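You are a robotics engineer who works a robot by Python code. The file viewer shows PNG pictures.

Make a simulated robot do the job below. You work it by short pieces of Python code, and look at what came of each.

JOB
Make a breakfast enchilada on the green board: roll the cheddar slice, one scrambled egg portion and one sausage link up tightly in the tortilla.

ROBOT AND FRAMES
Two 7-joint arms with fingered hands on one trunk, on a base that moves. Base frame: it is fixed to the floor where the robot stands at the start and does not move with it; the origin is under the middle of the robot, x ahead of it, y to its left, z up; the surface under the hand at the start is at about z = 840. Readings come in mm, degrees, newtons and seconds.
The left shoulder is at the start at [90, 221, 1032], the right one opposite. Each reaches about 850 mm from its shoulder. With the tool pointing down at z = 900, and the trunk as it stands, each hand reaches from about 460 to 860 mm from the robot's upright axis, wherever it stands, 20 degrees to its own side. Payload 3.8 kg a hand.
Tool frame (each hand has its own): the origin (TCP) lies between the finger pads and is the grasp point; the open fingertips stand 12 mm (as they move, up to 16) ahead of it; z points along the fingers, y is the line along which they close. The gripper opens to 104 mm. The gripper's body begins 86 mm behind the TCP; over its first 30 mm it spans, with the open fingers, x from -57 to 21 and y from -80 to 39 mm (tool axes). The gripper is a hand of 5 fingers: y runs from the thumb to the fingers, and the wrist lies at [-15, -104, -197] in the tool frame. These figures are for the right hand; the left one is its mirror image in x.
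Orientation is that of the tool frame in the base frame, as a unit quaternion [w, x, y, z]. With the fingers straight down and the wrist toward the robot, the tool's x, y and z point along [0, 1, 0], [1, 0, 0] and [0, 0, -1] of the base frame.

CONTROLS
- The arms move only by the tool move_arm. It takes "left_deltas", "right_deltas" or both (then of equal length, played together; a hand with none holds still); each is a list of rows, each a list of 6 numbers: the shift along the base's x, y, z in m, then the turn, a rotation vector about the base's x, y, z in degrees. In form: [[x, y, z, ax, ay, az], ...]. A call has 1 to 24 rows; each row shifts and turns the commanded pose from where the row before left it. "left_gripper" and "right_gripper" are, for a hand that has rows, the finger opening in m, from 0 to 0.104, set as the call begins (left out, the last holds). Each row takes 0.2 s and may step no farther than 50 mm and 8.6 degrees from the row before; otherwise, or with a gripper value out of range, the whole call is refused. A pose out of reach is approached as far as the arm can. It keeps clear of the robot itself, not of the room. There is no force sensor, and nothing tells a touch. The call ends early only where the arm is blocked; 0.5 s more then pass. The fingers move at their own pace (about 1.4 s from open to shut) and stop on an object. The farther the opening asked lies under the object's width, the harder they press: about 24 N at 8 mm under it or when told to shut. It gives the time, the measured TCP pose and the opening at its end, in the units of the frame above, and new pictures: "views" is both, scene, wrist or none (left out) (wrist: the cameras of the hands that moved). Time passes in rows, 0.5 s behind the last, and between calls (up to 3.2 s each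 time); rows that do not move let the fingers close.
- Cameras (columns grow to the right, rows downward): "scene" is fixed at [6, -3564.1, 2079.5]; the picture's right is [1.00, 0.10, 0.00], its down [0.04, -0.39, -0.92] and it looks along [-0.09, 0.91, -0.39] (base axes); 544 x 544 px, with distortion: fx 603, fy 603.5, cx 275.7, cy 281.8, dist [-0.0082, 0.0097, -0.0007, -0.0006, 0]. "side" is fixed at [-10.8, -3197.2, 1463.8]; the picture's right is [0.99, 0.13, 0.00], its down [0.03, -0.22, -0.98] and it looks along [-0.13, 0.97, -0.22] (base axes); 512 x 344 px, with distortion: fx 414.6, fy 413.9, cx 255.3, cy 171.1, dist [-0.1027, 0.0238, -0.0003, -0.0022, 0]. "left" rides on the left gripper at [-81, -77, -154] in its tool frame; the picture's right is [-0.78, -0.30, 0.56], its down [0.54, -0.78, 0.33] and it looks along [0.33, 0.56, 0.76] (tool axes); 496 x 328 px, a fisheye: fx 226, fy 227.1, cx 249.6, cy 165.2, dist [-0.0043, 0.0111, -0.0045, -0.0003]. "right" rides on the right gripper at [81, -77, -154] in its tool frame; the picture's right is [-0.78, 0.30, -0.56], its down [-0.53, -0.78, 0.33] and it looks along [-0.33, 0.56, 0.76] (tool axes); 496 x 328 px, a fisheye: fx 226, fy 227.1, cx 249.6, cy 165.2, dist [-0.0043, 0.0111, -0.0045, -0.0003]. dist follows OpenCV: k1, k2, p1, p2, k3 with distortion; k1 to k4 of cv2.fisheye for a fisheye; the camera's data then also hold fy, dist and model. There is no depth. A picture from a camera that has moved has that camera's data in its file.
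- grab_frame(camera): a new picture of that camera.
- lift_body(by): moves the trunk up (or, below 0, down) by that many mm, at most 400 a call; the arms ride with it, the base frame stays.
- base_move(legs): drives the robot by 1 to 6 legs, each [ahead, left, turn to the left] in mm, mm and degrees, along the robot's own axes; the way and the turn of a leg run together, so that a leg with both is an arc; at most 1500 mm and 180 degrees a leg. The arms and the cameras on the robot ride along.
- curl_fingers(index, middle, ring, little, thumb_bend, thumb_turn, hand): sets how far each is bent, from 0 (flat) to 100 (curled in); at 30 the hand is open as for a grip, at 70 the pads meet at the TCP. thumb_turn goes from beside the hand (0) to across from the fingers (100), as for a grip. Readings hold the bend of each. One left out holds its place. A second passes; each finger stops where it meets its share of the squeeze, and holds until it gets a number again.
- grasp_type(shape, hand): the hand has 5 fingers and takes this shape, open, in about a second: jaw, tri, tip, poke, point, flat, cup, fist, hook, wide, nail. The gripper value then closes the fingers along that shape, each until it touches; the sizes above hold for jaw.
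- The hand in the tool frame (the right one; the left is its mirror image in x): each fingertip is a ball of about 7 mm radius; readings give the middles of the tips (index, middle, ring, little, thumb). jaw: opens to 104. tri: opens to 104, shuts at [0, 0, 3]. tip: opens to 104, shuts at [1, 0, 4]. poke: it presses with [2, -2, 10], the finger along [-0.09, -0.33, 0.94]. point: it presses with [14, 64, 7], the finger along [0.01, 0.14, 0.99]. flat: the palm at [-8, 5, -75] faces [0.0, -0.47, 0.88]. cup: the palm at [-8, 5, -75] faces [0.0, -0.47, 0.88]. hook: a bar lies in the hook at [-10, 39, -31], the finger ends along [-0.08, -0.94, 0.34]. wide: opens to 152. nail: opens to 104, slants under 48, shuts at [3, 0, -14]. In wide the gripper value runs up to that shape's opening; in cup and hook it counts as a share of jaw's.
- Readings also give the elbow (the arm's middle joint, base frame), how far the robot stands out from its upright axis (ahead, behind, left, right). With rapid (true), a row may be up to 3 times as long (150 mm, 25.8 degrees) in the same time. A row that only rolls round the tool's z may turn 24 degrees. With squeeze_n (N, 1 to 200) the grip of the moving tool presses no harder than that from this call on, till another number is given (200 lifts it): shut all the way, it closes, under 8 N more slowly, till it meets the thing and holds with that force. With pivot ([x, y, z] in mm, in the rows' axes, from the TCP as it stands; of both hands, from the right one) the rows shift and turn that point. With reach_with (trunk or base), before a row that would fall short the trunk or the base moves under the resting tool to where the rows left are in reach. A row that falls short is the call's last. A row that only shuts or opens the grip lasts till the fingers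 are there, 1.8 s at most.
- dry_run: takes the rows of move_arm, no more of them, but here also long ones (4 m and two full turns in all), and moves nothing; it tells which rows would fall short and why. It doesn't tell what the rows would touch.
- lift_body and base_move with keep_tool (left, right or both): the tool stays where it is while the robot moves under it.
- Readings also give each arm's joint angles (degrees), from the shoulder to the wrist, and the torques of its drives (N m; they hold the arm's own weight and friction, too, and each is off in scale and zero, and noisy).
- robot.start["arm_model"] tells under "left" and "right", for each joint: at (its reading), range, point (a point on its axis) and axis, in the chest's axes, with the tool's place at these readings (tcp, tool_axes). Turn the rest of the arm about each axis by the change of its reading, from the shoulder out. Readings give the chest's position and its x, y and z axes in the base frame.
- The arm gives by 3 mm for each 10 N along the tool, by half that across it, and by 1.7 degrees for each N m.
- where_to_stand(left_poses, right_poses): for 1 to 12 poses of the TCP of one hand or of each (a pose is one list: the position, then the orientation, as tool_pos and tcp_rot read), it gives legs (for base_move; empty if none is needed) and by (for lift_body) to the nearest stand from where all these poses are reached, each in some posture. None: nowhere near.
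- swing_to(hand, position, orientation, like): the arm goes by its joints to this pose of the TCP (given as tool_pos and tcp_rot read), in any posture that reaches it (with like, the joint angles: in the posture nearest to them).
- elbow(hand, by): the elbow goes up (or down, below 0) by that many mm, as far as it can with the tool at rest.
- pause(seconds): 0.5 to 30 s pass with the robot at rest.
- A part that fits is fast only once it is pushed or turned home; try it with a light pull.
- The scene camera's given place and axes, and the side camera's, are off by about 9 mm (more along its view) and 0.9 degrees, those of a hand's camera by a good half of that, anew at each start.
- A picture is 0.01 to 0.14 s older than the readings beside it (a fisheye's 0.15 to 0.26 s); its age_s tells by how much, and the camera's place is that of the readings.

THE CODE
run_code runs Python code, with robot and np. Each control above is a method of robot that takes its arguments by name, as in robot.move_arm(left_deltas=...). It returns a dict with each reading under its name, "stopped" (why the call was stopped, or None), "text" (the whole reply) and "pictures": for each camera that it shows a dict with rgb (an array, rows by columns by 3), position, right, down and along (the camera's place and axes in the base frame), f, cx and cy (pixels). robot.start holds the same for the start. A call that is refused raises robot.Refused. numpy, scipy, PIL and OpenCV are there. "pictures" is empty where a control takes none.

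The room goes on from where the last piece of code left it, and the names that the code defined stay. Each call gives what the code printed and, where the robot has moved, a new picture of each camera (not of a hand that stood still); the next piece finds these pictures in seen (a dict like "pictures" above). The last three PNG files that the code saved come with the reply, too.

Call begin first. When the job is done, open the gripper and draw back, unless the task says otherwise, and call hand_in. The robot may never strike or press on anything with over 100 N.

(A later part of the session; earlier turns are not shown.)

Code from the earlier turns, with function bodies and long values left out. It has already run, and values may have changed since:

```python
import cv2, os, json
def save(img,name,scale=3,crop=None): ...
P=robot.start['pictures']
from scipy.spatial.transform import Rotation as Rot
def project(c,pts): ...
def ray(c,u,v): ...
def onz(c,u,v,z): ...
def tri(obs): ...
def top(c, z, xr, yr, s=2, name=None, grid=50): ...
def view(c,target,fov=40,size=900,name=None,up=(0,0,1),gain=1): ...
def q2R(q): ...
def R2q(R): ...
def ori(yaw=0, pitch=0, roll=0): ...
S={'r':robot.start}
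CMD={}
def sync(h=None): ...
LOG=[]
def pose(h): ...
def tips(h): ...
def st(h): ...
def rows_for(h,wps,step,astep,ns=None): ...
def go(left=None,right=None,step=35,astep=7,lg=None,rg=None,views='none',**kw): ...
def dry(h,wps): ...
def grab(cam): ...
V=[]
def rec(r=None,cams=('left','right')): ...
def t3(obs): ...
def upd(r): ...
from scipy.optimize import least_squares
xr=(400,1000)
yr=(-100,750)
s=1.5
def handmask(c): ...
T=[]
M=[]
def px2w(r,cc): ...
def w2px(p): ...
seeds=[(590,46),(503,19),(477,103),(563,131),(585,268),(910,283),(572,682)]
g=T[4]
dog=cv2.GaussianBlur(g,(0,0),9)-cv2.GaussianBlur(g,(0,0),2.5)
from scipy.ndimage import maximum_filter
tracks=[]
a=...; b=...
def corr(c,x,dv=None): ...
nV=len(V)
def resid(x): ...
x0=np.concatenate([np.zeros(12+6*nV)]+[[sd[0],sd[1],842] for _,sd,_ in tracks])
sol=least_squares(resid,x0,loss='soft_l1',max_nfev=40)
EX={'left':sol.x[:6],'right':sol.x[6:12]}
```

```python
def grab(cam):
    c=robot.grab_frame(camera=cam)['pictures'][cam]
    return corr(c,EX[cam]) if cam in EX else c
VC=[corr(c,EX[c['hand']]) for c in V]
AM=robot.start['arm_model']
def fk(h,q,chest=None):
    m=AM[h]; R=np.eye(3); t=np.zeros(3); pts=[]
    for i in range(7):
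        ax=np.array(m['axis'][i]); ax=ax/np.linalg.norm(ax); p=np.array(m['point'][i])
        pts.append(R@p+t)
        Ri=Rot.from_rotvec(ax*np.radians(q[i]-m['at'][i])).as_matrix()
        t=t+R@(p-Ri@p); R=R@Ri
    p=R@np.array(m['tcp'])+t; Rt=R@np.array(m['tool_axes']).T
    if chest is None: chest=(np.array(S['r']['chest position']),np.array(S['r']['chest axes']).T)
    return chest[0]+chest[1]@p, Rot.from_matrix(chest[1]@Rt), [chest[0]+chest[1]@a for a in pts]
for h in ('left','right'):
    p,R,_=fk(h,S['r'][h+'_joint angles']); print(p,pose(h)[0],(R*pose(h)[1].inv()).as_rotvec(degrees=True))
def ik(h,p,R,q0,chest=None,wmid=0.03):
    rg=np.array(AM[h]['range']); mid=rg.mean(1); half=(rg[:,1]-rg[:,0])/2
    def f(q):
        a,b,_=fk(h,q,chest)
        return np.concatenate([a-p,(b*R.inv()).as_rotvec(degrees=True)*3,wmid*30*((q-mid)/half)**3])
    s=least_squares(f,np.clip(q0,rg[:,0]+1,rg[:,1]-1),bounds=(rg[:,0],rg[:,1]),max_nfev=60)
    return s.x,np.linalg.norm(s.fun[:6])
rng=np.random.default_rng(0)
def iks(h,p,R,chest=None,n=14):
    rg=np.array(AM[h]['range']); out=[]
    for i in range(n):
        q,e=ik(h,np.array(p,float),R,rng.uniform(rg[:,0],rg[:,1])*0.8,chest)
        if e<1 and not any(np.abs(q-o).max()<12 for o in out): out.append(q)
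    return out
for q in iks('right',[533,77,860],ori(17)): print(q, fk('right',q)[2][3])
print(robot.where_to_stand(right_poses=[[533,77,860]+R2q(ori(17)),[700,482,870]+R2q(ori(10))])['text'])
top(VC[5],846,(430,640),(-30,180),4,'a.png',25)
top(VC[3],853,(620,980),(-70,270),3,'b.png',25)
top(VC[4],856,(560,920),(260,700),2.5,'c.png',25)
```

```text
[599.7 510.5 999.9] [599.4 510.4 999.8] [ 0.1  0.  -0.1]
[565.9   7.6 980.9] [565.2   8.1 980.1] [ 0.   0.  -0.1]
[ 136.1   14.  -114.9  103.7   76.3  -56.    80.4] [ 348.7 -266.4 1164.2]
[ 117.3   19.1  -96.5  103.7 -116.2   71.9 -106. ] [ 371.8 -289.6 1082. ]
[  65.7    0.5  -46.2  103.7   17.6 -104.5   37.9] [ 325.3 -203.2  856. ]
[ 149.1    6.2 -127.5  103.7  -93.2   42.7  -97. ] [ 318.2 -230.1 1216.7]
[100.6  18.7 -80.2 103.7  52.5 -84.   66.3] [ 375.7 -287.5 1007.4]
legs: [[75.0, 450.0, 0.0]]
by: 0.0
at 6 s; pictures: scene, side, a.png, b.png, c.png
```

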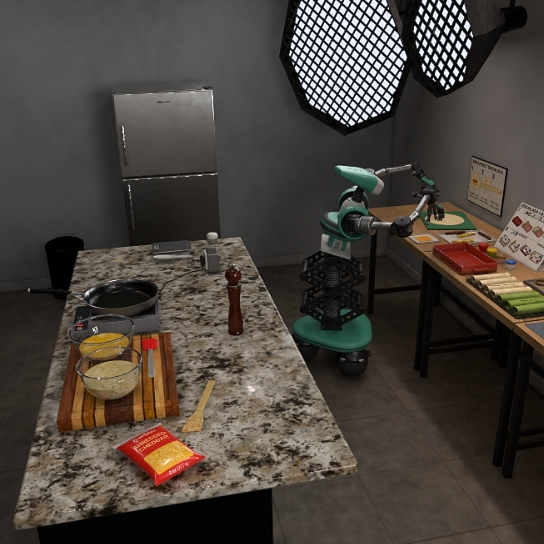

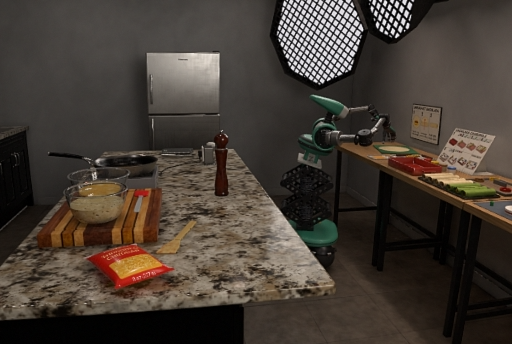

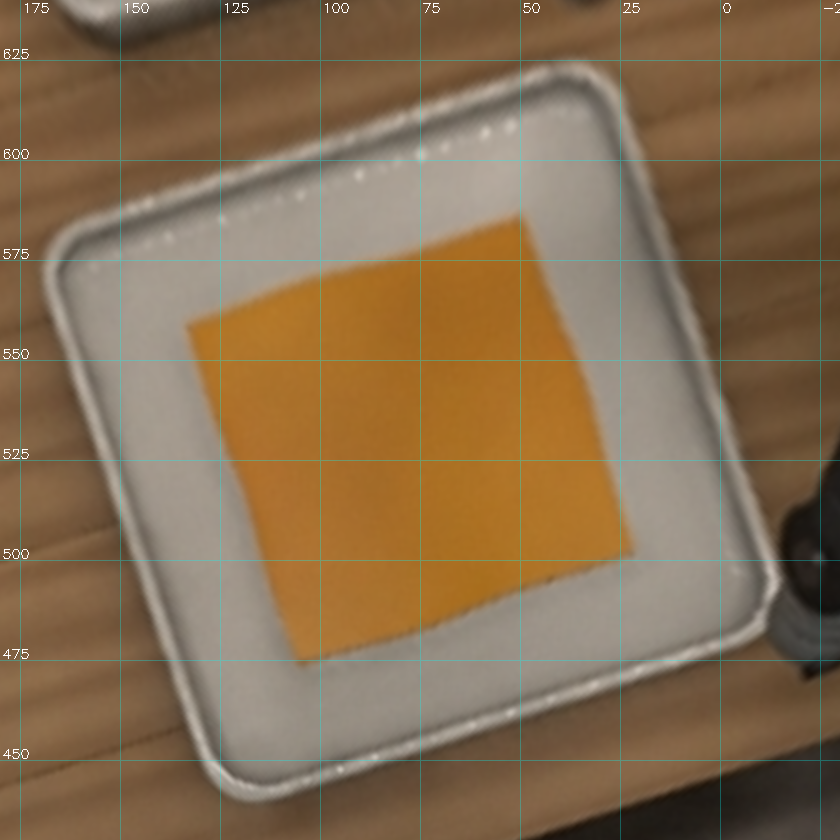

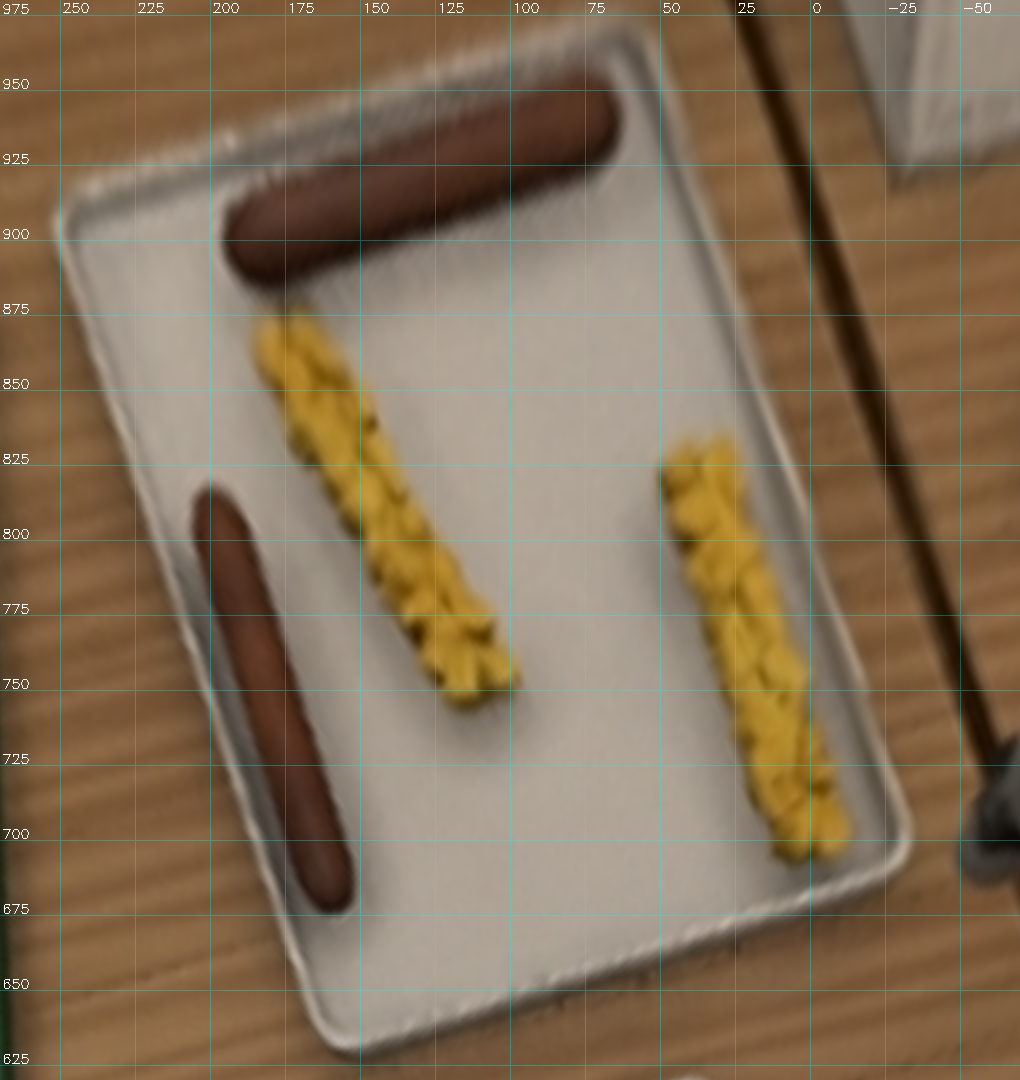

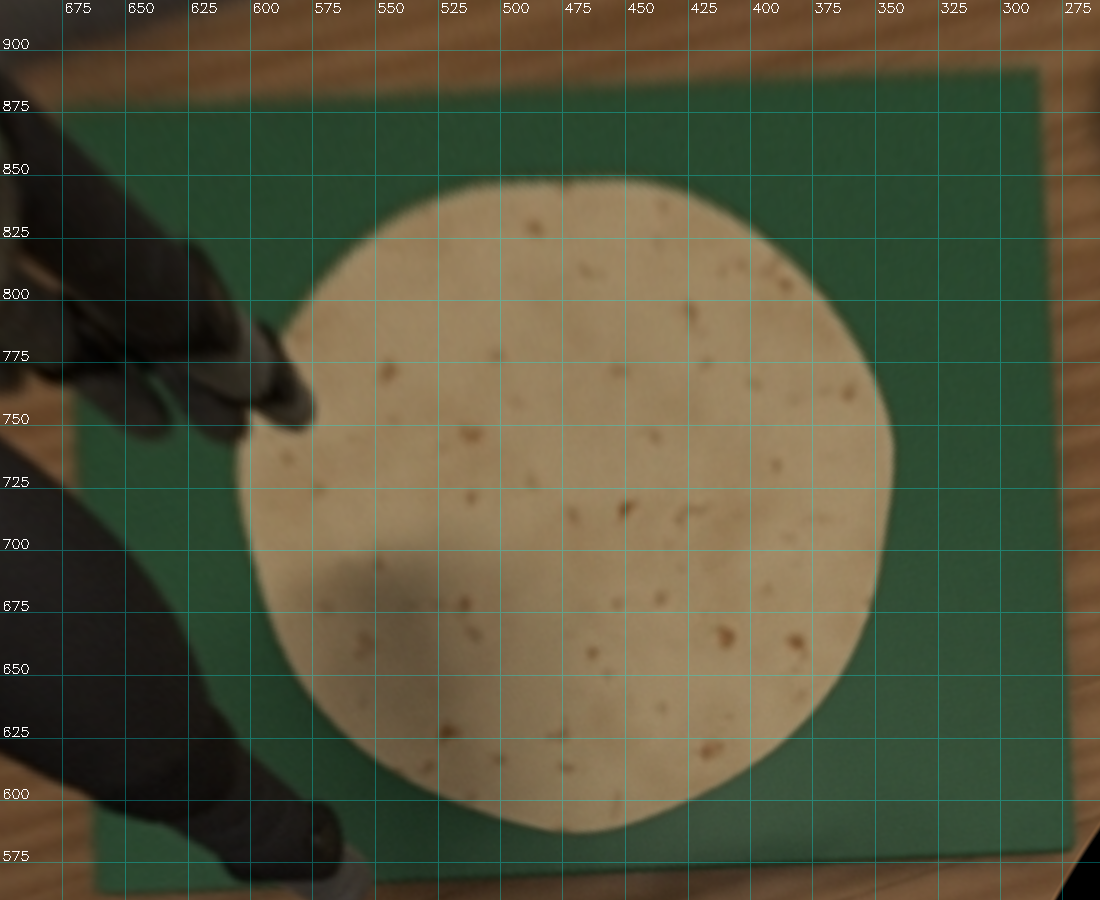

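```python
go(right=([520,-20,1020],ori(15)),left=([560,480,1020],ori(0)))
st('right');st('left')
def grip(h,w,n=1,**kw):
    a={h+'_deltas':[[0]*6]*n,h+'_gripper':w/1000}; a.update(kw)
    return upd(robot.move_arm(**a))
def shape(h,s_): return upd(robot.grasp_type(shape=s_,hand=h))
def curl(h,**kw): return upd(robot.curl_fingers(hand=h,**kw))
def pause(t): return upd(robot.pause(seconds=t))
KIN={}
for sh in ['jaw','tri','tip','nail']:
    shape('right',sh)
    for w in [80,60,45,30,15,0]:
        r=grip('right',w)
        KIN[sh,w]=np.array(r['right_fingertips'])
        print(sh,w,r['right_grip_width'],r['right_bend'],r['right_fingertips'])
    if sh in('tri','nail'): save(grab('right'),sh+'.png',3)
for sh in ['flat','poke','point','hook','cup']:
    r=shape('right',sh); print(sh,r['right_bend'],r['right_fingertips'])
    if sh=='flat': save(grab('right'),sh+'.png',3)
shape('right','jaw')
for b in [0,15,30,45,60,75,90]:
    r=curl('right',index=b,middle=b,ring=b,little=b,thumb_bend=min(b,30),thumb_turn=0); print(b,r['right_bend'],r['right_fingertips'])
shape('right','jaw')
```

```text
right pos [ 520.8  -19.4 1020.5] err [0.8 0.6 0.5] rerr [ 0.3 -0.2 -0.2] w 103.9 bend [30.0, 30.0, 30.0, 30.0, 30.0, 97.0]
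left pos [ 561.6  482.3 1020.8] err [1.6 2.3 0.8] rerr [-0.  -0.2  0. ] w 103.6 bend [30.0, 30.0, 30.0, 30.0, 30.0, 97.0]
jaw 80 77.6 [40.0, 39.0, 39.0, 42.0, 41.0, 99.0] [[6.4, 46.6, 3.9], [-11.0, 47.0, 4.4], [-27.2, 46.5, -0.7], [-41.4, 45.0, -12.8], [0.1, -46.6, 2.6]]
jaw 60 59.1 [47.0, 47.0, 47.0, 48.0, 48.0, 100.0] [[6.1, 37.2, 4.1], [-10.6, 37.8, 4.0], [-27.3, 38.2, -1.1], [-41.9, 36.1, -11.2], [0.5, -36.6, 2.6]]
jaw 45 44.5 [52.0, 53.0, 53.0, 53.0, 52.0, 100.0] [[5.7, 28.7, 4.9], [-10.7, 29.8, 4.4], [-27.3, 30.2, 0.3], [-43.2, 32.2, -11.3], [-0.5, -30.0, 2.6]]
jaw 30 30.9 [59.0, 59.0, 59.0, 58.0, 58.0, 100.0] [[5.9, 22.4, 4.0], [-11.2, 22.5, 4.3], [-27.3, 22.5, 1.1], [-43.0, 25.7, -12.0], [0.1, -22.2, 2.7]]
jaw 15 16.8 [67.0, 65.0, 64.0, 64.0, 63.0, 100.0] [[5.9, 13.3, 3.3], [-11.2, 14.4, 4.3], [-27.3, 15.0, -0.7], [-43.1, 17.2, -12.2], [-0.7, -13.8, 2.1]]
jaw 0 0.0 [70.0, 71.0, 71.0, 71.0, 70.0, 100.0] [[6.2, 4.5, 3.3], [-11.9, 2.9, 3.4], [-27.4, 3.2, 1.1], [-42.8, 5.6, -11.4], [-0.5, -3.1, 1.9]]
tri 80 81.2 [39.0, 39.0, 95.0, 96.0, 38.0, 98.0] [[8.4, 47.4, 3.6], [-9.1, 46.9, 4.3], [-25.3, -6.5, -55.4], [-36.0, -7.8, -61.4], [-0.4, -48.8, 2.4]]
tri 60 60.3 [47.0, 47.0, 95.0, 96.0, 46.0, 99.0] [[9.1, 37.0, 4.3], [-9.5, 37.6, 4.7], [-25.3, -6.5, -55.4], [-36.0, -7.8, -61.4], [-0.1, -37.1, 3.2]]
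tri 45 45.0 [53.0, 53.0, 95.0, 96.0, 53.0, 100.0] [[8.5, 29.3, 4.4], [-9.0, 29.1, 4.0], [-24.2, -6.9, -55.0], [-36.0, -7.8, -61.4], [-0.3, -31.4, 2.9]]
tri 30 28.5 [61.0, 61.0, 96.0, 97.0, 60.0, 100.0] [[8.0, 19.3, 3.9], [-9.4, 18.6, 3.2], [-24.4, -6.9, -56.1], [-37.2, -8.3, -63.4], [0.9, -17.5, 0.9]]
tri 15 15.9 [68.0, 66.0, 96.0, 97.0, 64.0, 100.0] [[8.0, 10.7, 2.6], [-8.7, 13.4, 3.0], [-25.0, -7.1, -56.7], [-36.3, -8.7, -63.5], [1.1, -11.1, 1.9]]
tri 0 0.2 [70.0, 71.0, 95.0, 97.0, 70.0, 100.0] [[8.8, 2.8, 4.2], [-9.4, 2.5, 3.4], [-25.4, -7.5, -55.7], [-36.3, -8.7, -63.5], [0.2, -5.1, 1.8]]
tip 80 79.7 [39.0, 93.0, 95.0, 96.0, 40.0, 99.0] [[0.5, 45.6, 3.6], [-9.0, -3.8, -47.4], [-25.2, -6.1, -54.9], [-36.4, -8.0, -61.8], [0.0, -47.3, 3.2]]
tip 60 58.9 [48.0, 93.0, 95.0, 96.0, 47.0, 100.0] [[0.0, 34.7, 3.4], [-9.0, -3.8, -47.4], [-25.3, -7.2, -56.7], [-36.1, -8.0, -62.0], [0.3, -36.9, 3.4]]
tip 45 44.4 [52.0, 93.0, 95.0, 96.0, 54.0, 100.0] [[-0.4, 30.4, 4.1], [-8.9, -3.9, -48.1], [-24.6, -6.6, -54.6], [-36.1, -8.0, -62.0], [0.7, -29.6, 3.2]]
tip 30 27.9 [61.0, 93.0, 95.0, 96.0, 59.0, 100.0] [[0.2, 19.3, 3.9], [-9.6, -3.7, -47.5], [-25.1, -7.9, -56.6], [-36.1, -8.0, -62.0], [0.6, -20.6, 1.7]]
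tip 15 13.4 [66.0, 93.0, 95.0, 96.0, 64.0, 100.0] [[1.1, 11.4, 4.2], [-9.6, -3.7, -47.5], [-25.1, -7.9, -56.6], [-36.4, -7.8, -61.9], [0.0, -13.9, 2.7]]
tip 0 0.2 [70.0, 93.0, 96.0, 97.0, 70.0, 100.0] [[1.8, 3.5, 4.2], [-9.6, -3.7, -47.5], [-25.1, -7.9, -56.6], [-37.5, -8.2, -63.2], [0.3, -6.8, 3.1]]
nail 80 84.0 [40.0, 93.0, 95.0, 97.0, 37.0, 98.0] [[0.2, 45.6, 5.4], [-8.8, -4.2, -46.4], [-25.1, -7.9, -56.6], [-36.0, -7.9, -61.8], [-0.5, -47.8, 3.6]]
nail 60 60.3 [51.0, 93.0, 95.0, 96.0, 38.0, 100.0] [[0.5, 35.4, -4.7], [-8.8, -4.2, -46.4], [-24.9, -7.4, -55.6], [-37.0, -8.9, -61.4], [1.0, -36.8, -5.1]]
nail 45 43.9 [62.0, 93.0, 95.0, 96.0, 40.0, 100.0] [[1.3, 28.9, -14.1], [-8.8, -4.2, -46.4], [-24.9, -7.4, -55.6], [-35.8, -7.9, -61.6], [1.4, -29.4, -14.8]]
nail 30 29.0 [71.0, 93.0, 96.0, 97.0, 50.0, 100.0] [[2.4, 20.5, -14.1], [-8.5, -3.3, -47.8], [-24.8, -7.2, -56.4], [-36.7, -7.5, -61.8], [1.7, -22.3, -14.6]]
nail 15 14.6 [74.0, 94.0, 96.0, 97.0, 50.0, 100.0] [[3.9, 12.0, -14.9], [-8.9, -3.6, -49.4], [-24.8, -7.2, -56.4], [-35.8, -8.1, -62.7], [2.6, -13.5, -17.2]]
nail 0 0.0 [76.0, 93.0, 95.0, 96.0, 52.0, 100.0] [[4.4, 5.9, -13.5], [-9.2, -3.7, -48.1], [-25.1, -6.8, -54.4], [-35.5, -8.2, -62.3], [2.7, -6.4, -15.4]]
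flat [5.0, 3.0, 3.0, 16.0, 73.0, 31.0] [[9.8, 90.8, -18.9], [-10.3, 102.0, -15.7], [-33.0, 94.2, -19.6], [-55.7, 65.5, -27.0], [41.9, 55.0, -45.9]]
poke [65.0, 92.0, 93.0, 93.0, 100.0, 94.0] [[0.4, 7.5, 4.8], [-9.0, -2.9, -45.7], [-24.5, -6.3, -52.3], [-37.6, -8.3, -57.2], [11.0, 0.9, -37.1]]
point [28.0, 97.0, 98.0, 97.0, 100.0, 58.0] [[13.7, 63.1, 0.0], [-8.2, -8.8, -52.4], [-25.5, -10.1, -60.0], [-37.1, -9.9, -62.1], [18.3, 31.8, -26.6]]
hook [58.0, 51.0, 55.0, 61.0, 34.0, 15.0] [[8.2, 33.8, -16.3], [-10.8, 37.8, -10.2], [-28.3, 34.1, -13.8], [-47.1, 26.3, -28.3], [49.4, 49.8, -42.7]]
cup [0.0, 0.0, 2.0, 4.0, 79.0, 22.0] [[18.5, 97.4, -26.7], [-8.4, 108.5, -21.3], [-36.8, 96.5, -22.0], [-62.7, 72.3, -34.5], [54.7, 40.9, -37.2]]
0 [11.0, 6.0, 1.0, 12.0, 11.0, 64.0] [[9.7, 84.6, -12.4], [-10.5, 98.0, -13.2], [-32.6, 97.7, -24.2], [-50.5, 69.0, -27.9], [50.2, -74.0, -14.8]]
15 [15.0, 15.0, 15.0, 14.0, 24.0, 32.0] [[7.9, 79.2, -7.5], [-10.8, 85.0, -2.1], [-30.0, 80.0, -8.2], [-47.6, 67.4, -27.4], [90.2, -58.5, -44.2]]
30 [31.0, 30.0, 30.0, 30.0, 33.0, 3.0] [[5.4, 56.5, 3.9], [-11.0, 58.7, 4.4], [-28.0, 58.8, 0.0], [-44.1, 56.3, -19.2], [108.2, -29.1, -78.9]]
45 [32.0, 45.0, 45.0, 44.0, 29.0, 1.0] [[7.0, 55.1, 3.9], [-11.2, 39.9, 3.3], [-27.8, 40.5, 0.1], [-42.4, 42.1, -13.0], [108.3, -27.5, -80.0]]
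60 [58.0, 60.0, 60.0, 47.0, 30.0, 1.0] [[6.0, 21.5, 5.4], [-10.9, 19.4, 3.8], [-27.9, 19.7, 0.1], [-43.3, 36.8, -11.3], [108.3, -27.5, -80.0]]
75 [75.0, 75.0, 75.0, 57.0, 33.0, 1.0] [[4.4, -3.6, -4.5], [-10.0, -2.7, -5.1], [-26.1, -4.0, -9.4], [-40.9, 22.4, -9.7], [108.3, -27.5, -80.0]]
90 [82.0, 85.0, 85.0, 66.0, 33.0, 1.0] [[3.8, -14.6, -18.8], [-9.1, -15.7, -28.1], [-23.9, -19.1, -30.9], [-40.8, 8.9, -9.8], [108.3, -27.5, -80.0]]
at 58 s; pictures: scene, right, left, side, tri.png, nail.png, flat.png
```

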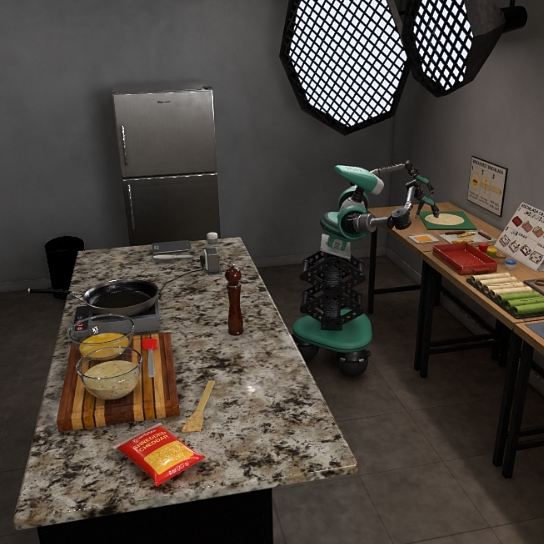

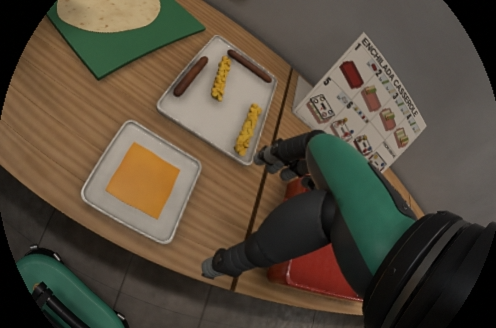

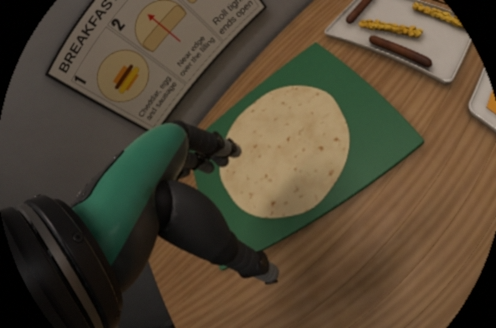

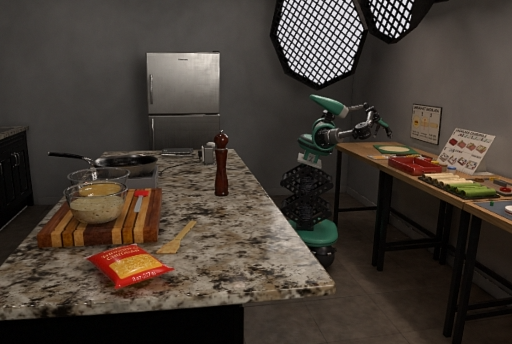

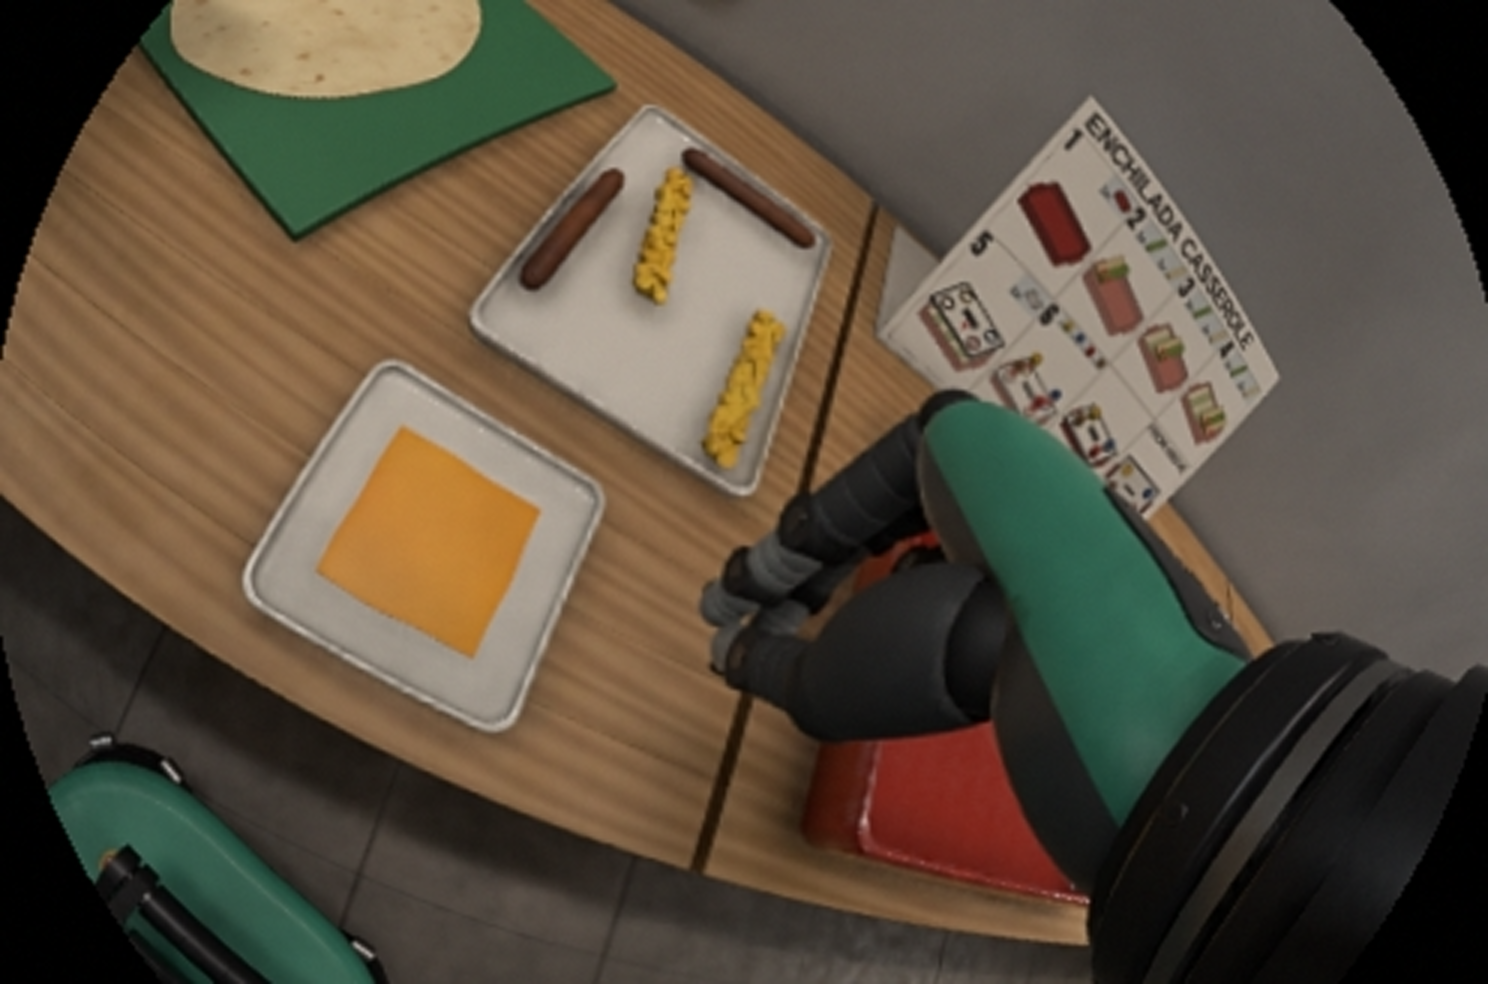

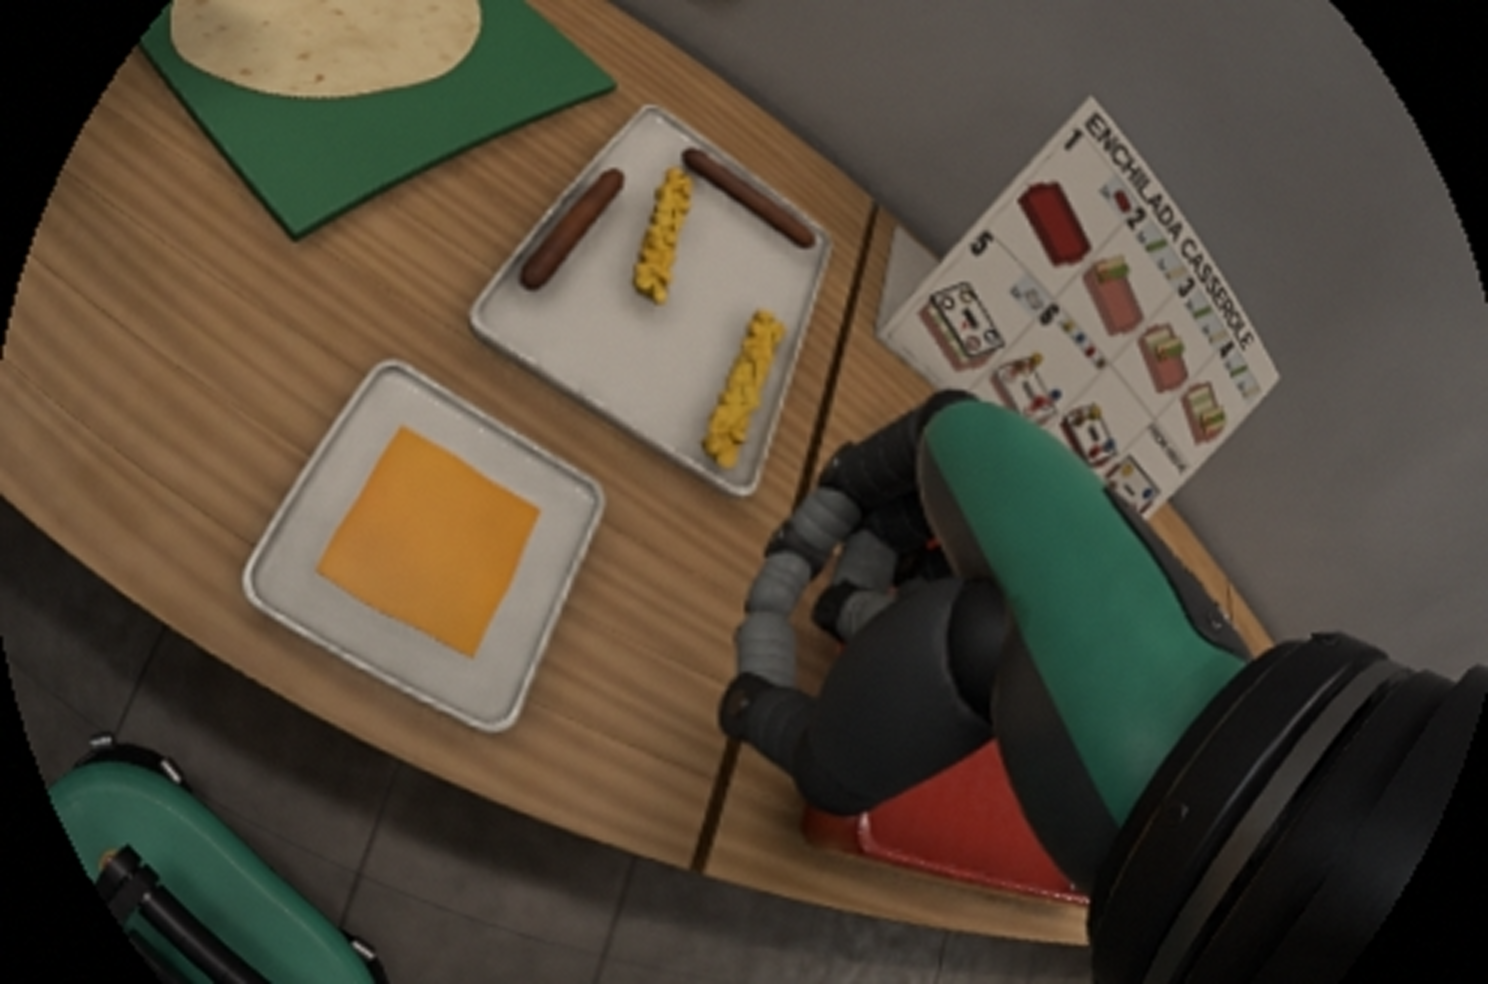

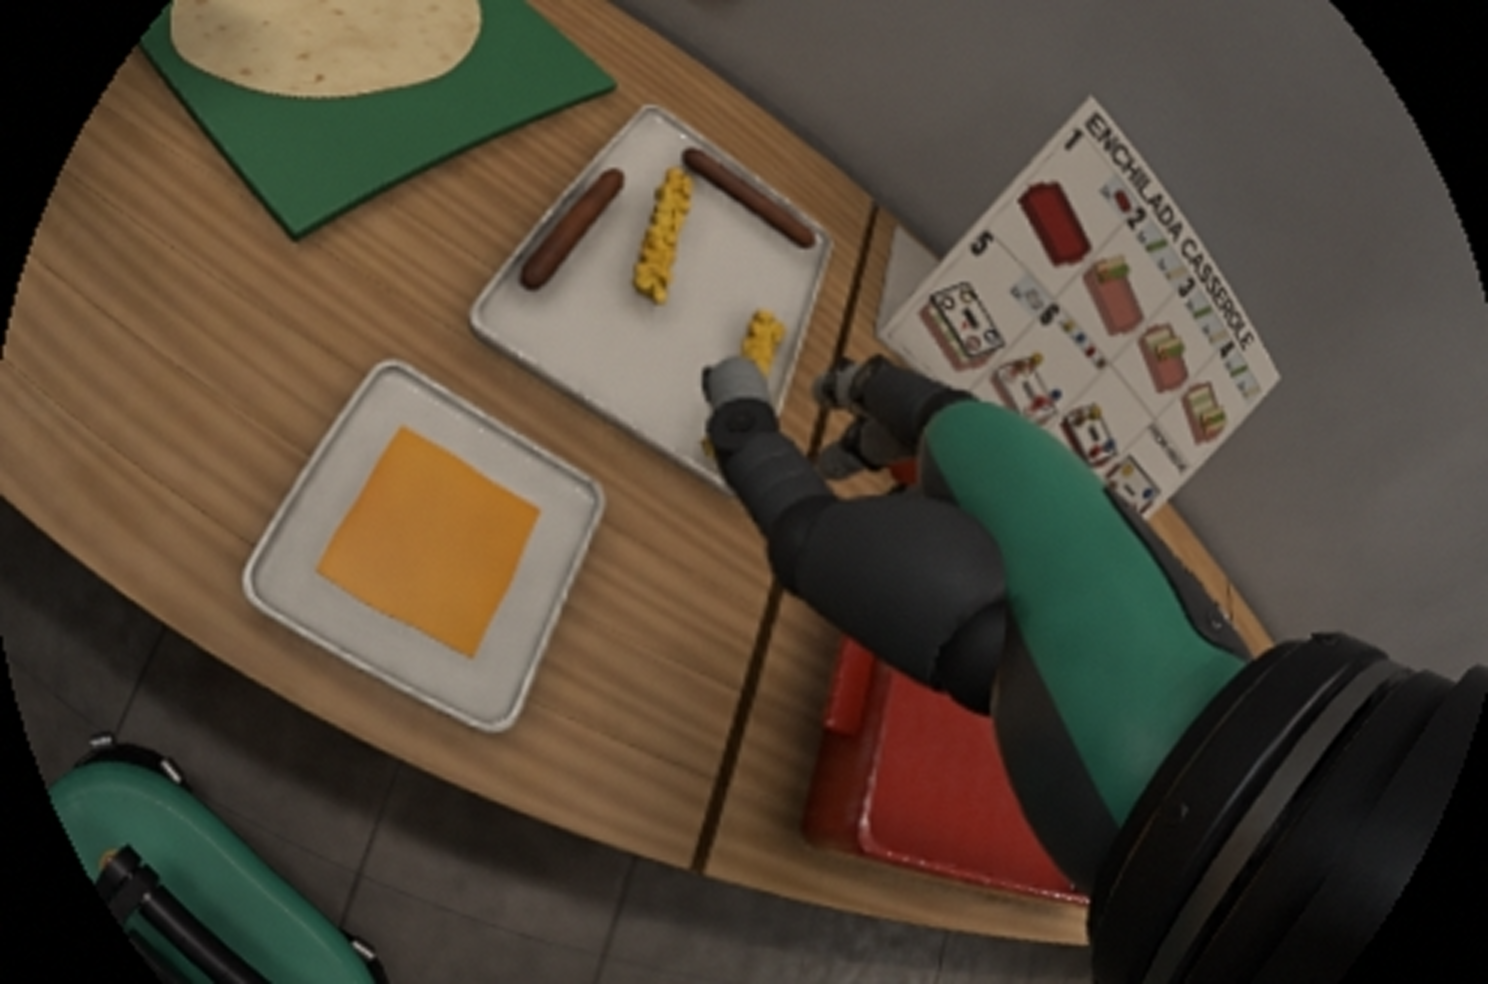

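```python
sc=P['scene']
for nm,u,v,z in [('backwall floor',300,262,0),('backwall floor2',385,254,0),('table far-left near corner',367,208,840),('table corner back',449,202,840),('island corner',240,237,900),('leg',370,312,0),('leg2',423,375,0)]:
    print(nm,onz(sc,u,v,z))
print('wall/table line',onz(VC[6],750/3,30/3,840),onz(VC[6],585/3,360/3,840),onz(VC[6],415/3,930/3,840))
print(S['r']['text'])
def chest_at(x,y,hd,z=1043,pitch=16.4,off=52.7):
    Rz=Rot.from_euler('z',hd,degrees=True)
    return (np.array([x,y,0])+Rz.apply([off,0,z]),(Rz*Rot.from_euler('y',pitch,degrees=True)).as_matrix())
ch=chest_at(20,400,18)
for p,R in [([531,78,856],ori(18)),([700,474,866],ori(10)),([920,130,860],ori(18)),([812,143,860],ori(-61)),([812,143,860],ori(119))]:
    print(p,[np.round(q) for q in iks('right',p,R,ch,6)])
```

```text
backwall floor [-277.9 1753.6    0. ]
backwall floor2 [ 538.5 2048.7    0. ]
table far-left near corner [258.8 731.5 840. ]
table corner back [881.6 953.4 840. ]
island corner [-537.6 -171.9  900. ]
leg [332.  733.2   0. ]
leg2 [ 629.  -162.7    0. ]
wall/table line [1105.6   56.4  840. ] [990.7 467.3 840. ] [821.6 962.3 840. ]
time_s: 58.2
left_tool_pos: [561.4, 482.3, 1020.9]
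left_tcp_rot: [0.001, 0.708, 0.707, 0.001]
left_grip_width: 103.6
left_shape: jaw
left_bend: [30.0, 30.0, 30.0, 30.0, 30.0, 97.0]
left_fingertips: [[-6.4, 58.2, 3.1], [10.8, 59.2, 4.2], [27.4, 60.7, -0.5], [42.7, 57.1, -19.4], [-0.4, -58.4, 2.0]]
left_joint angles: [3.8, 108.3, 27.1, 86.1, 104.6, -67.3, 4.8]
left_joint torques: [7.06, 17.41, 12.78, -2.16, -0.2, 0.75, -0.11]
left_elbow: [139.3, 495.3, 1127.4]
right_tool_pos: [521.1, -19.5, 1020.5]
right_tcp_rot: [0.0, 0.609, 0.793, 0.001]
right_grip_width: 98.5
right_shape: jaw
right_bend: [31.0, 30.0, 30.0, 35.0, 34.0, 96.0]
right_fingertips: [[5.8, 57.5, 3.0], [-11.2, 59.1, 4.4], [-26.5, 59.5, -0.8], [-42.4, 52.7, -17.1], [2.3, -60.2, 1.9]]
right_joint angles: [121.1, 33.8, -74.3, 108.0, -102.9, 89.9, -121.2]
right_joint torques: [14.13, -0.78, 7.12, -1.18, -0.63, -0.49, 0.01]
right_elbow: [340.4, -360.4, 1105.0]
trunk travel left (down, up): [-125.0, 331.0]
robot x, y, heading: [0.2, -3.6, -0.3]
stands out: [637.0, 316.0, 556.0, 427.0]
chest position: [52.1, -0.9, 1042.8]
chest axes: [[0.9593, 0.0, -0.2824], [0.0, 1.0, -0.0001], [0.2824, 0.0001, 0.9593]]
[531, 78, 856] [array([143., -12., 109., 129., 102.,  76.,  61.]), array([130., -15., 101., 129., 109.,  87.,  65.]), array([-24.,  50.,  64., 129.,  74., -83.,   2.]), array([ 35., 146., -52., 129., -20.,  14., 140.]), array([ 88., 126., -75., 129.,  95., -47.,   6.])]
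[700, 474, 866] [array([-50., 146.,  63.,  90.,  74., -61.,  70.]), array([ 93.,  36., -68.,  90.,  48., -84.,  56.])]
[920, 130, 860] []
[812, 143, 860] [array([108.,  47., -89.,  57.,  53., -92.,  87.]), array([  88.,   41.,  -46.,   57.,   22., -100.,   76.]), array([ 98.,  46., -68.,  57.,  39., -96.,  82.]), array([ 81.,   6.,  25.,  57., -51., -92.,  45.])]
[812, 143, 860] []
at 58 s; pictures: none, as the robot has not moved
```

```python
ql=S['r']['left_joint angles']
p,R,pts=fk('right',ql); print(p,R.as_matrix(),pts[3]); print(fk('left',ql)[1].as_matrix())
r=upd(robot.base_move(legs=[[0,200,18]])); sync(); print(r['text'])
```

```text
[ 560.4 -482.3 1021.4] [[-0.  1.  0.]
 [ 1.  0.  0.]
 [ 0.  0. -1.]] [ 138.5 -495.1 1128. ]
[[ 0.  1.  0.]
 [ 1. -0. -0.]
 [-0.  0. -1.]]
time_s: 60.5
left_tool_pos: [354.8, 824.6, 1020.9]
left_tcp_rot: [0.001, 0.589, 0.808, 0.001]
left_grip_width: 103.6
left_shape: jaw
left_bend: [30.0, 30.0, 30.0, 30.0, 30.0, 97.0]
left_fingertips: [[-6.4, 58.2, 3.1], [10.8, 59.2, 4.2], [27.4, 60.7, -0.5], [42.7, 57.1, -19.4], [-0.4, -58.4, 2.0]]
left_joint angles: [3.8, 108.2, 27.0, 86.3, 104.4, -67.3, 4.9]
left_joint torques: [7.27, 17.3, 13.13, -1.93, -0.27, 0.8, -0.09]
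left_elbow: [-50.5, 706.6, 1129.9]
right_tool_pos: [471.8, 335.5, 1021.1]
right_tcp_rot: [0.0, 0.477, 0.879, 0.002]
right_grip_width: 97.9
right_shape: jaw
right_bend: [31.0, 30.0, 30.0, 34.0, 34.0, 97.0]
right_fingertips: [[5.9, 57.1, 2.7], [-11.2, 59.1, 4.4], [-26.5, 59.5, -0.8], [-42.9, 52.4, -17.5], [-0.2, -60.0, 1.2]]
right_joint angles: [121.1, 33.8, -74.3, 107.9, -102.9, 89.9, -121.2]
right_joint torques: [14.22, -0.57, 6.69, -0.76, -0.66, -0.58, -0.06]
right_elbow: [400.9, -44.8, 1105.0]
trunk travel left (down, up): [-125.0, 331.0]
robot x, y, heading: [-33.6, 196.4, 17.6]
stands out: [636.0, 354.0, 555.0, 428.0]
chest position: [19.1, 210.8, 1043.2]
chest axes: [[0.9127, 0.2954, -0.2823], [-0.3078, 0.9515, 0.0005], [0.2687, 0.0865, 0.9593]]
at 61 s; pictures: scene, right, left, side
```

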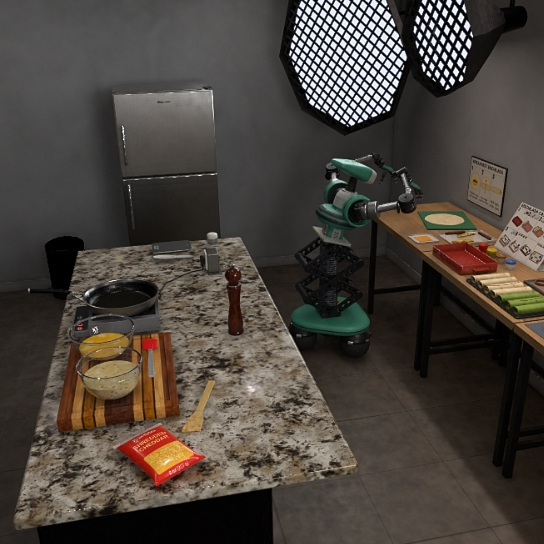

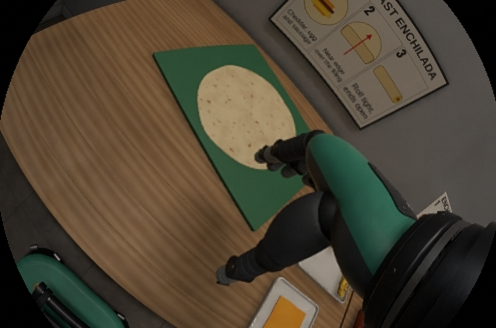

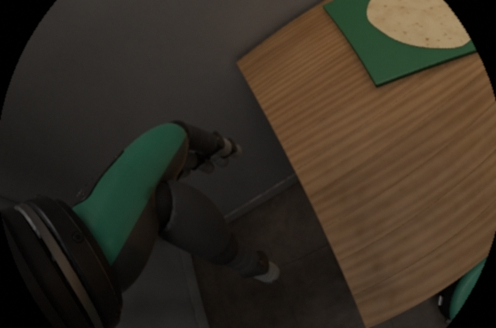

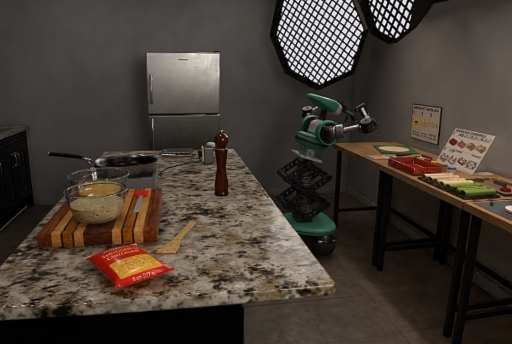

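```python
go(right=([450,250,1090],ori(18)))
r=upd(robot.swing_to(hand='right',position=[490,20,1080],orientation=R2q(ori(18)),like=[25,100,25,95,105,-80,20])); sync(); print(r['text'])
c=grab('right')
top(c,846,(430,940),(-100,620),1.6,'a.png',50)
```

```text
time_s: 70.1
left_tool_pos: [353.8, 825.8, 1019.3]
left_tcp_rot: [0.001, 0.588, 0.809, 0.001]
left_grip_width: 103.6
left_shape: jaw
left_bend: [30.0, 30.0, 30.0, 30.0, 30.0, 97.0]
left_fingertips: [[-6.4, 58.2, 3.1], [10.8, 59.2, 4.2], [27.4, 60.7, -0.5], [42.7, 57.1, -19.4], [-0.4, -58.4, 2.0]]
left_joint angles: [3.6, 107.9, 27.9, 86.3, 104.1, -67.8, 5.0]
left_joint torques: [7.07, 17.53, 13.11, -2.16, -0.22, 0.77, -0.07]
left_elbow: [-51.4, 709.8, 1124.6]
right_tool_pos: [489.2, 19.2, 1080.9]
right_tcp_rot: [0.0, 0.587, 0.81, 0.001]
right_grip_width: 97.9
right_shape: jaw
right_bend: [31.0, 30.0, 30.0, 34.0, 34.0, 97.0]
right_fingertips: [[5.9, 57.1, 2.7], [-11.2, 59.1, 4.4], [-26.5, 59.5, -0.8], [-42.9, 52.4, -17.5], [-0.2, -60.0, 1.2]]
right_joint angles: [28.7, 103.2, 28.2, 118.5, 101.8, -86.5, 33.9]
right_joint torques: [6.36, 9.0, 5.53, -2.37, -0.41, 0.54, -0.03]
right_elbow: [218.5, -251.6, 1115.2]
trunk travel left (down, up): [-125.0, 331.0]
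robot x, y, heading: [-33.6, 196.4, 17.6]
stands out: [636.0, 354.0, 556.0, 576.0]
chest position: [19.6, 211.3, 1041.8]
chest axes: [[0.9122, 0.2951, -0.2842], [-0.3078, 0.9514, -0.0001], [0.2704, 0.0876, 0.9588]]
at 71 s; pictures: scene, right, side, a.png
```

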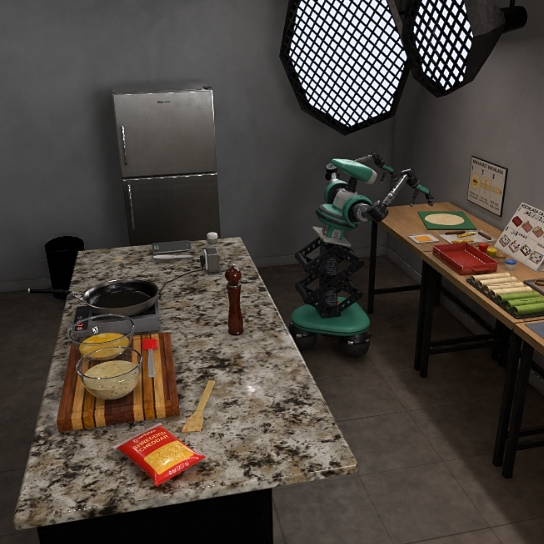

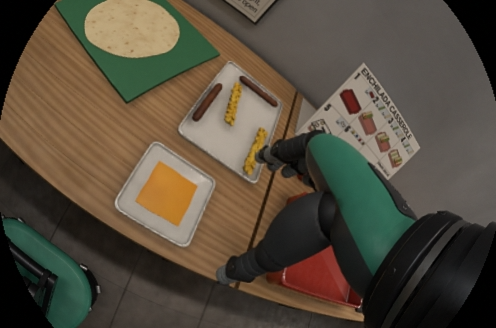

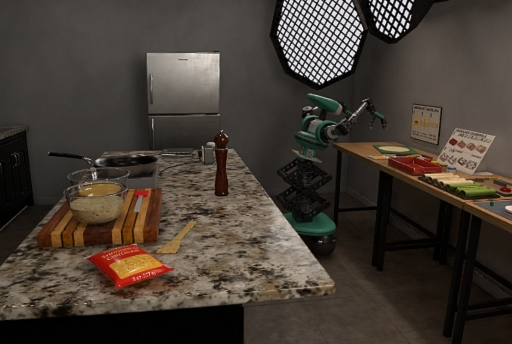

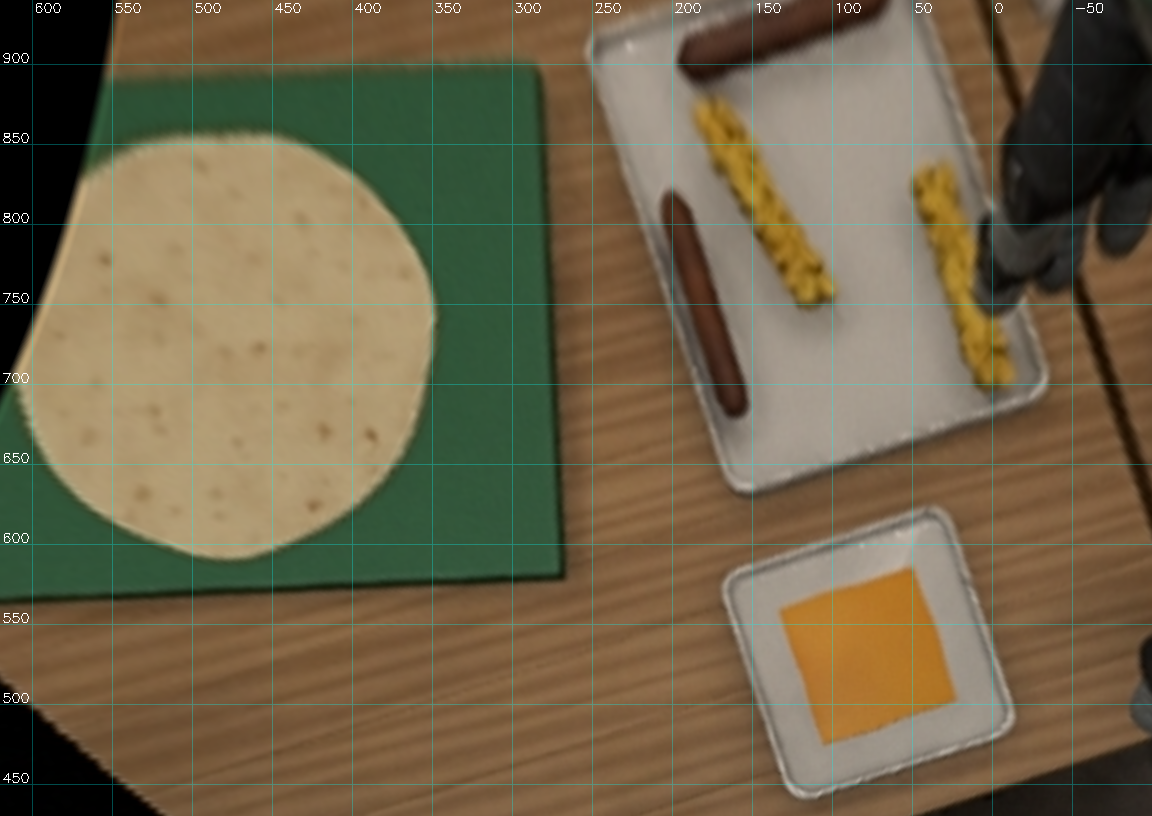

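```python
shape('right','tri'); grip('right',60)
go(right=([500,215,920],ori(18)))
go(right=([500,215,862],None),step=20)
def probe(h,dz,n):
    for i in range(n):
        p,R=CMD[h]; go(**{h:(p+np.array([0,0,dz]),None)})
        print('cmd %.1f meas %.1f'%(CMD[h][0][2],pose(h)[0][2]),'tipz',tips(h)[[0,1,4],2],'bend',[S['r'][h+'_bend'][k] for k in (0,1,4)],'tq',S['r'][h+'_joint torques'])
probe('right',-1.5,9)
save(grab('right'),'a.png',3)
```

```text
cmd 860.5 meas 858.4 tipz [853.8 855.1 855.8] bend [47.0, 47.0, 46.0] tq [11.76, 2.78, 5.63, -2.18, -0.61, 0.06, 0.02]
cmd 859.0 meas 859.1 tipz [854.5 855.8 856.5] bend [47.0, 47.0, 46.0] tq [11.32, 2.33, 5.48, -2.19, -0.63, 0.01, -0.03]
cmd 857.5 meas 857.0 tipz [852.4 853.7 854.4] bend [47.0, 47.0, 46.0] tq [11.43, 2.08, 5.38, -2.2, -0.67, 0.1, -0.01]
cmd 856.0 meas 854.5 tipz [849.9 851.2 851.9] bend [47.0, 47.0, 46.0] tq [11.94, 2.36, 5.14, -1.52, -0.63, -0.06, 0.0]
cmd 854.5 meas 854.4 tipz [849.8 851.1 851.8] bend [47.0, 47.0, 46.0] tq [11.21, 2.32, 5.47, -2.21, -0.66, 0.05, -0.02]
cmd 853.0 meas 853.1 tipz [848.5 849.8 850.5] bend [47.0, 47.0, 46.0] tq [11.61, 2.35, 5.63, -1.44, -0.67, -0.03, 0.0]
cmd 851.5 meas 852.5 tipz [847.9 849.2 849.9] bend [47.0, 47.0, 46.0] tq [10.29, 2.58, 5.25, -1.91, -0.38, -0.02, 0.04]
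cmd 850.0 meas 852.3 tipz [847.8 849.2 849.6] bend [47.0, 47.0, 46.0] tq [8.93, 2.81, 4.31, -0.31, -0.14, 0.14, 0.03]
cmd 848.5 meas 851.9 tipz [847.6 849.  849.5] bend [47.0, 47.0, 49.0] tq [9.88, 1.75, 3.62, -0.4, 0.05, 0.04, -0.09]
at 83 s; pictures: scene, right, side, a.png
```

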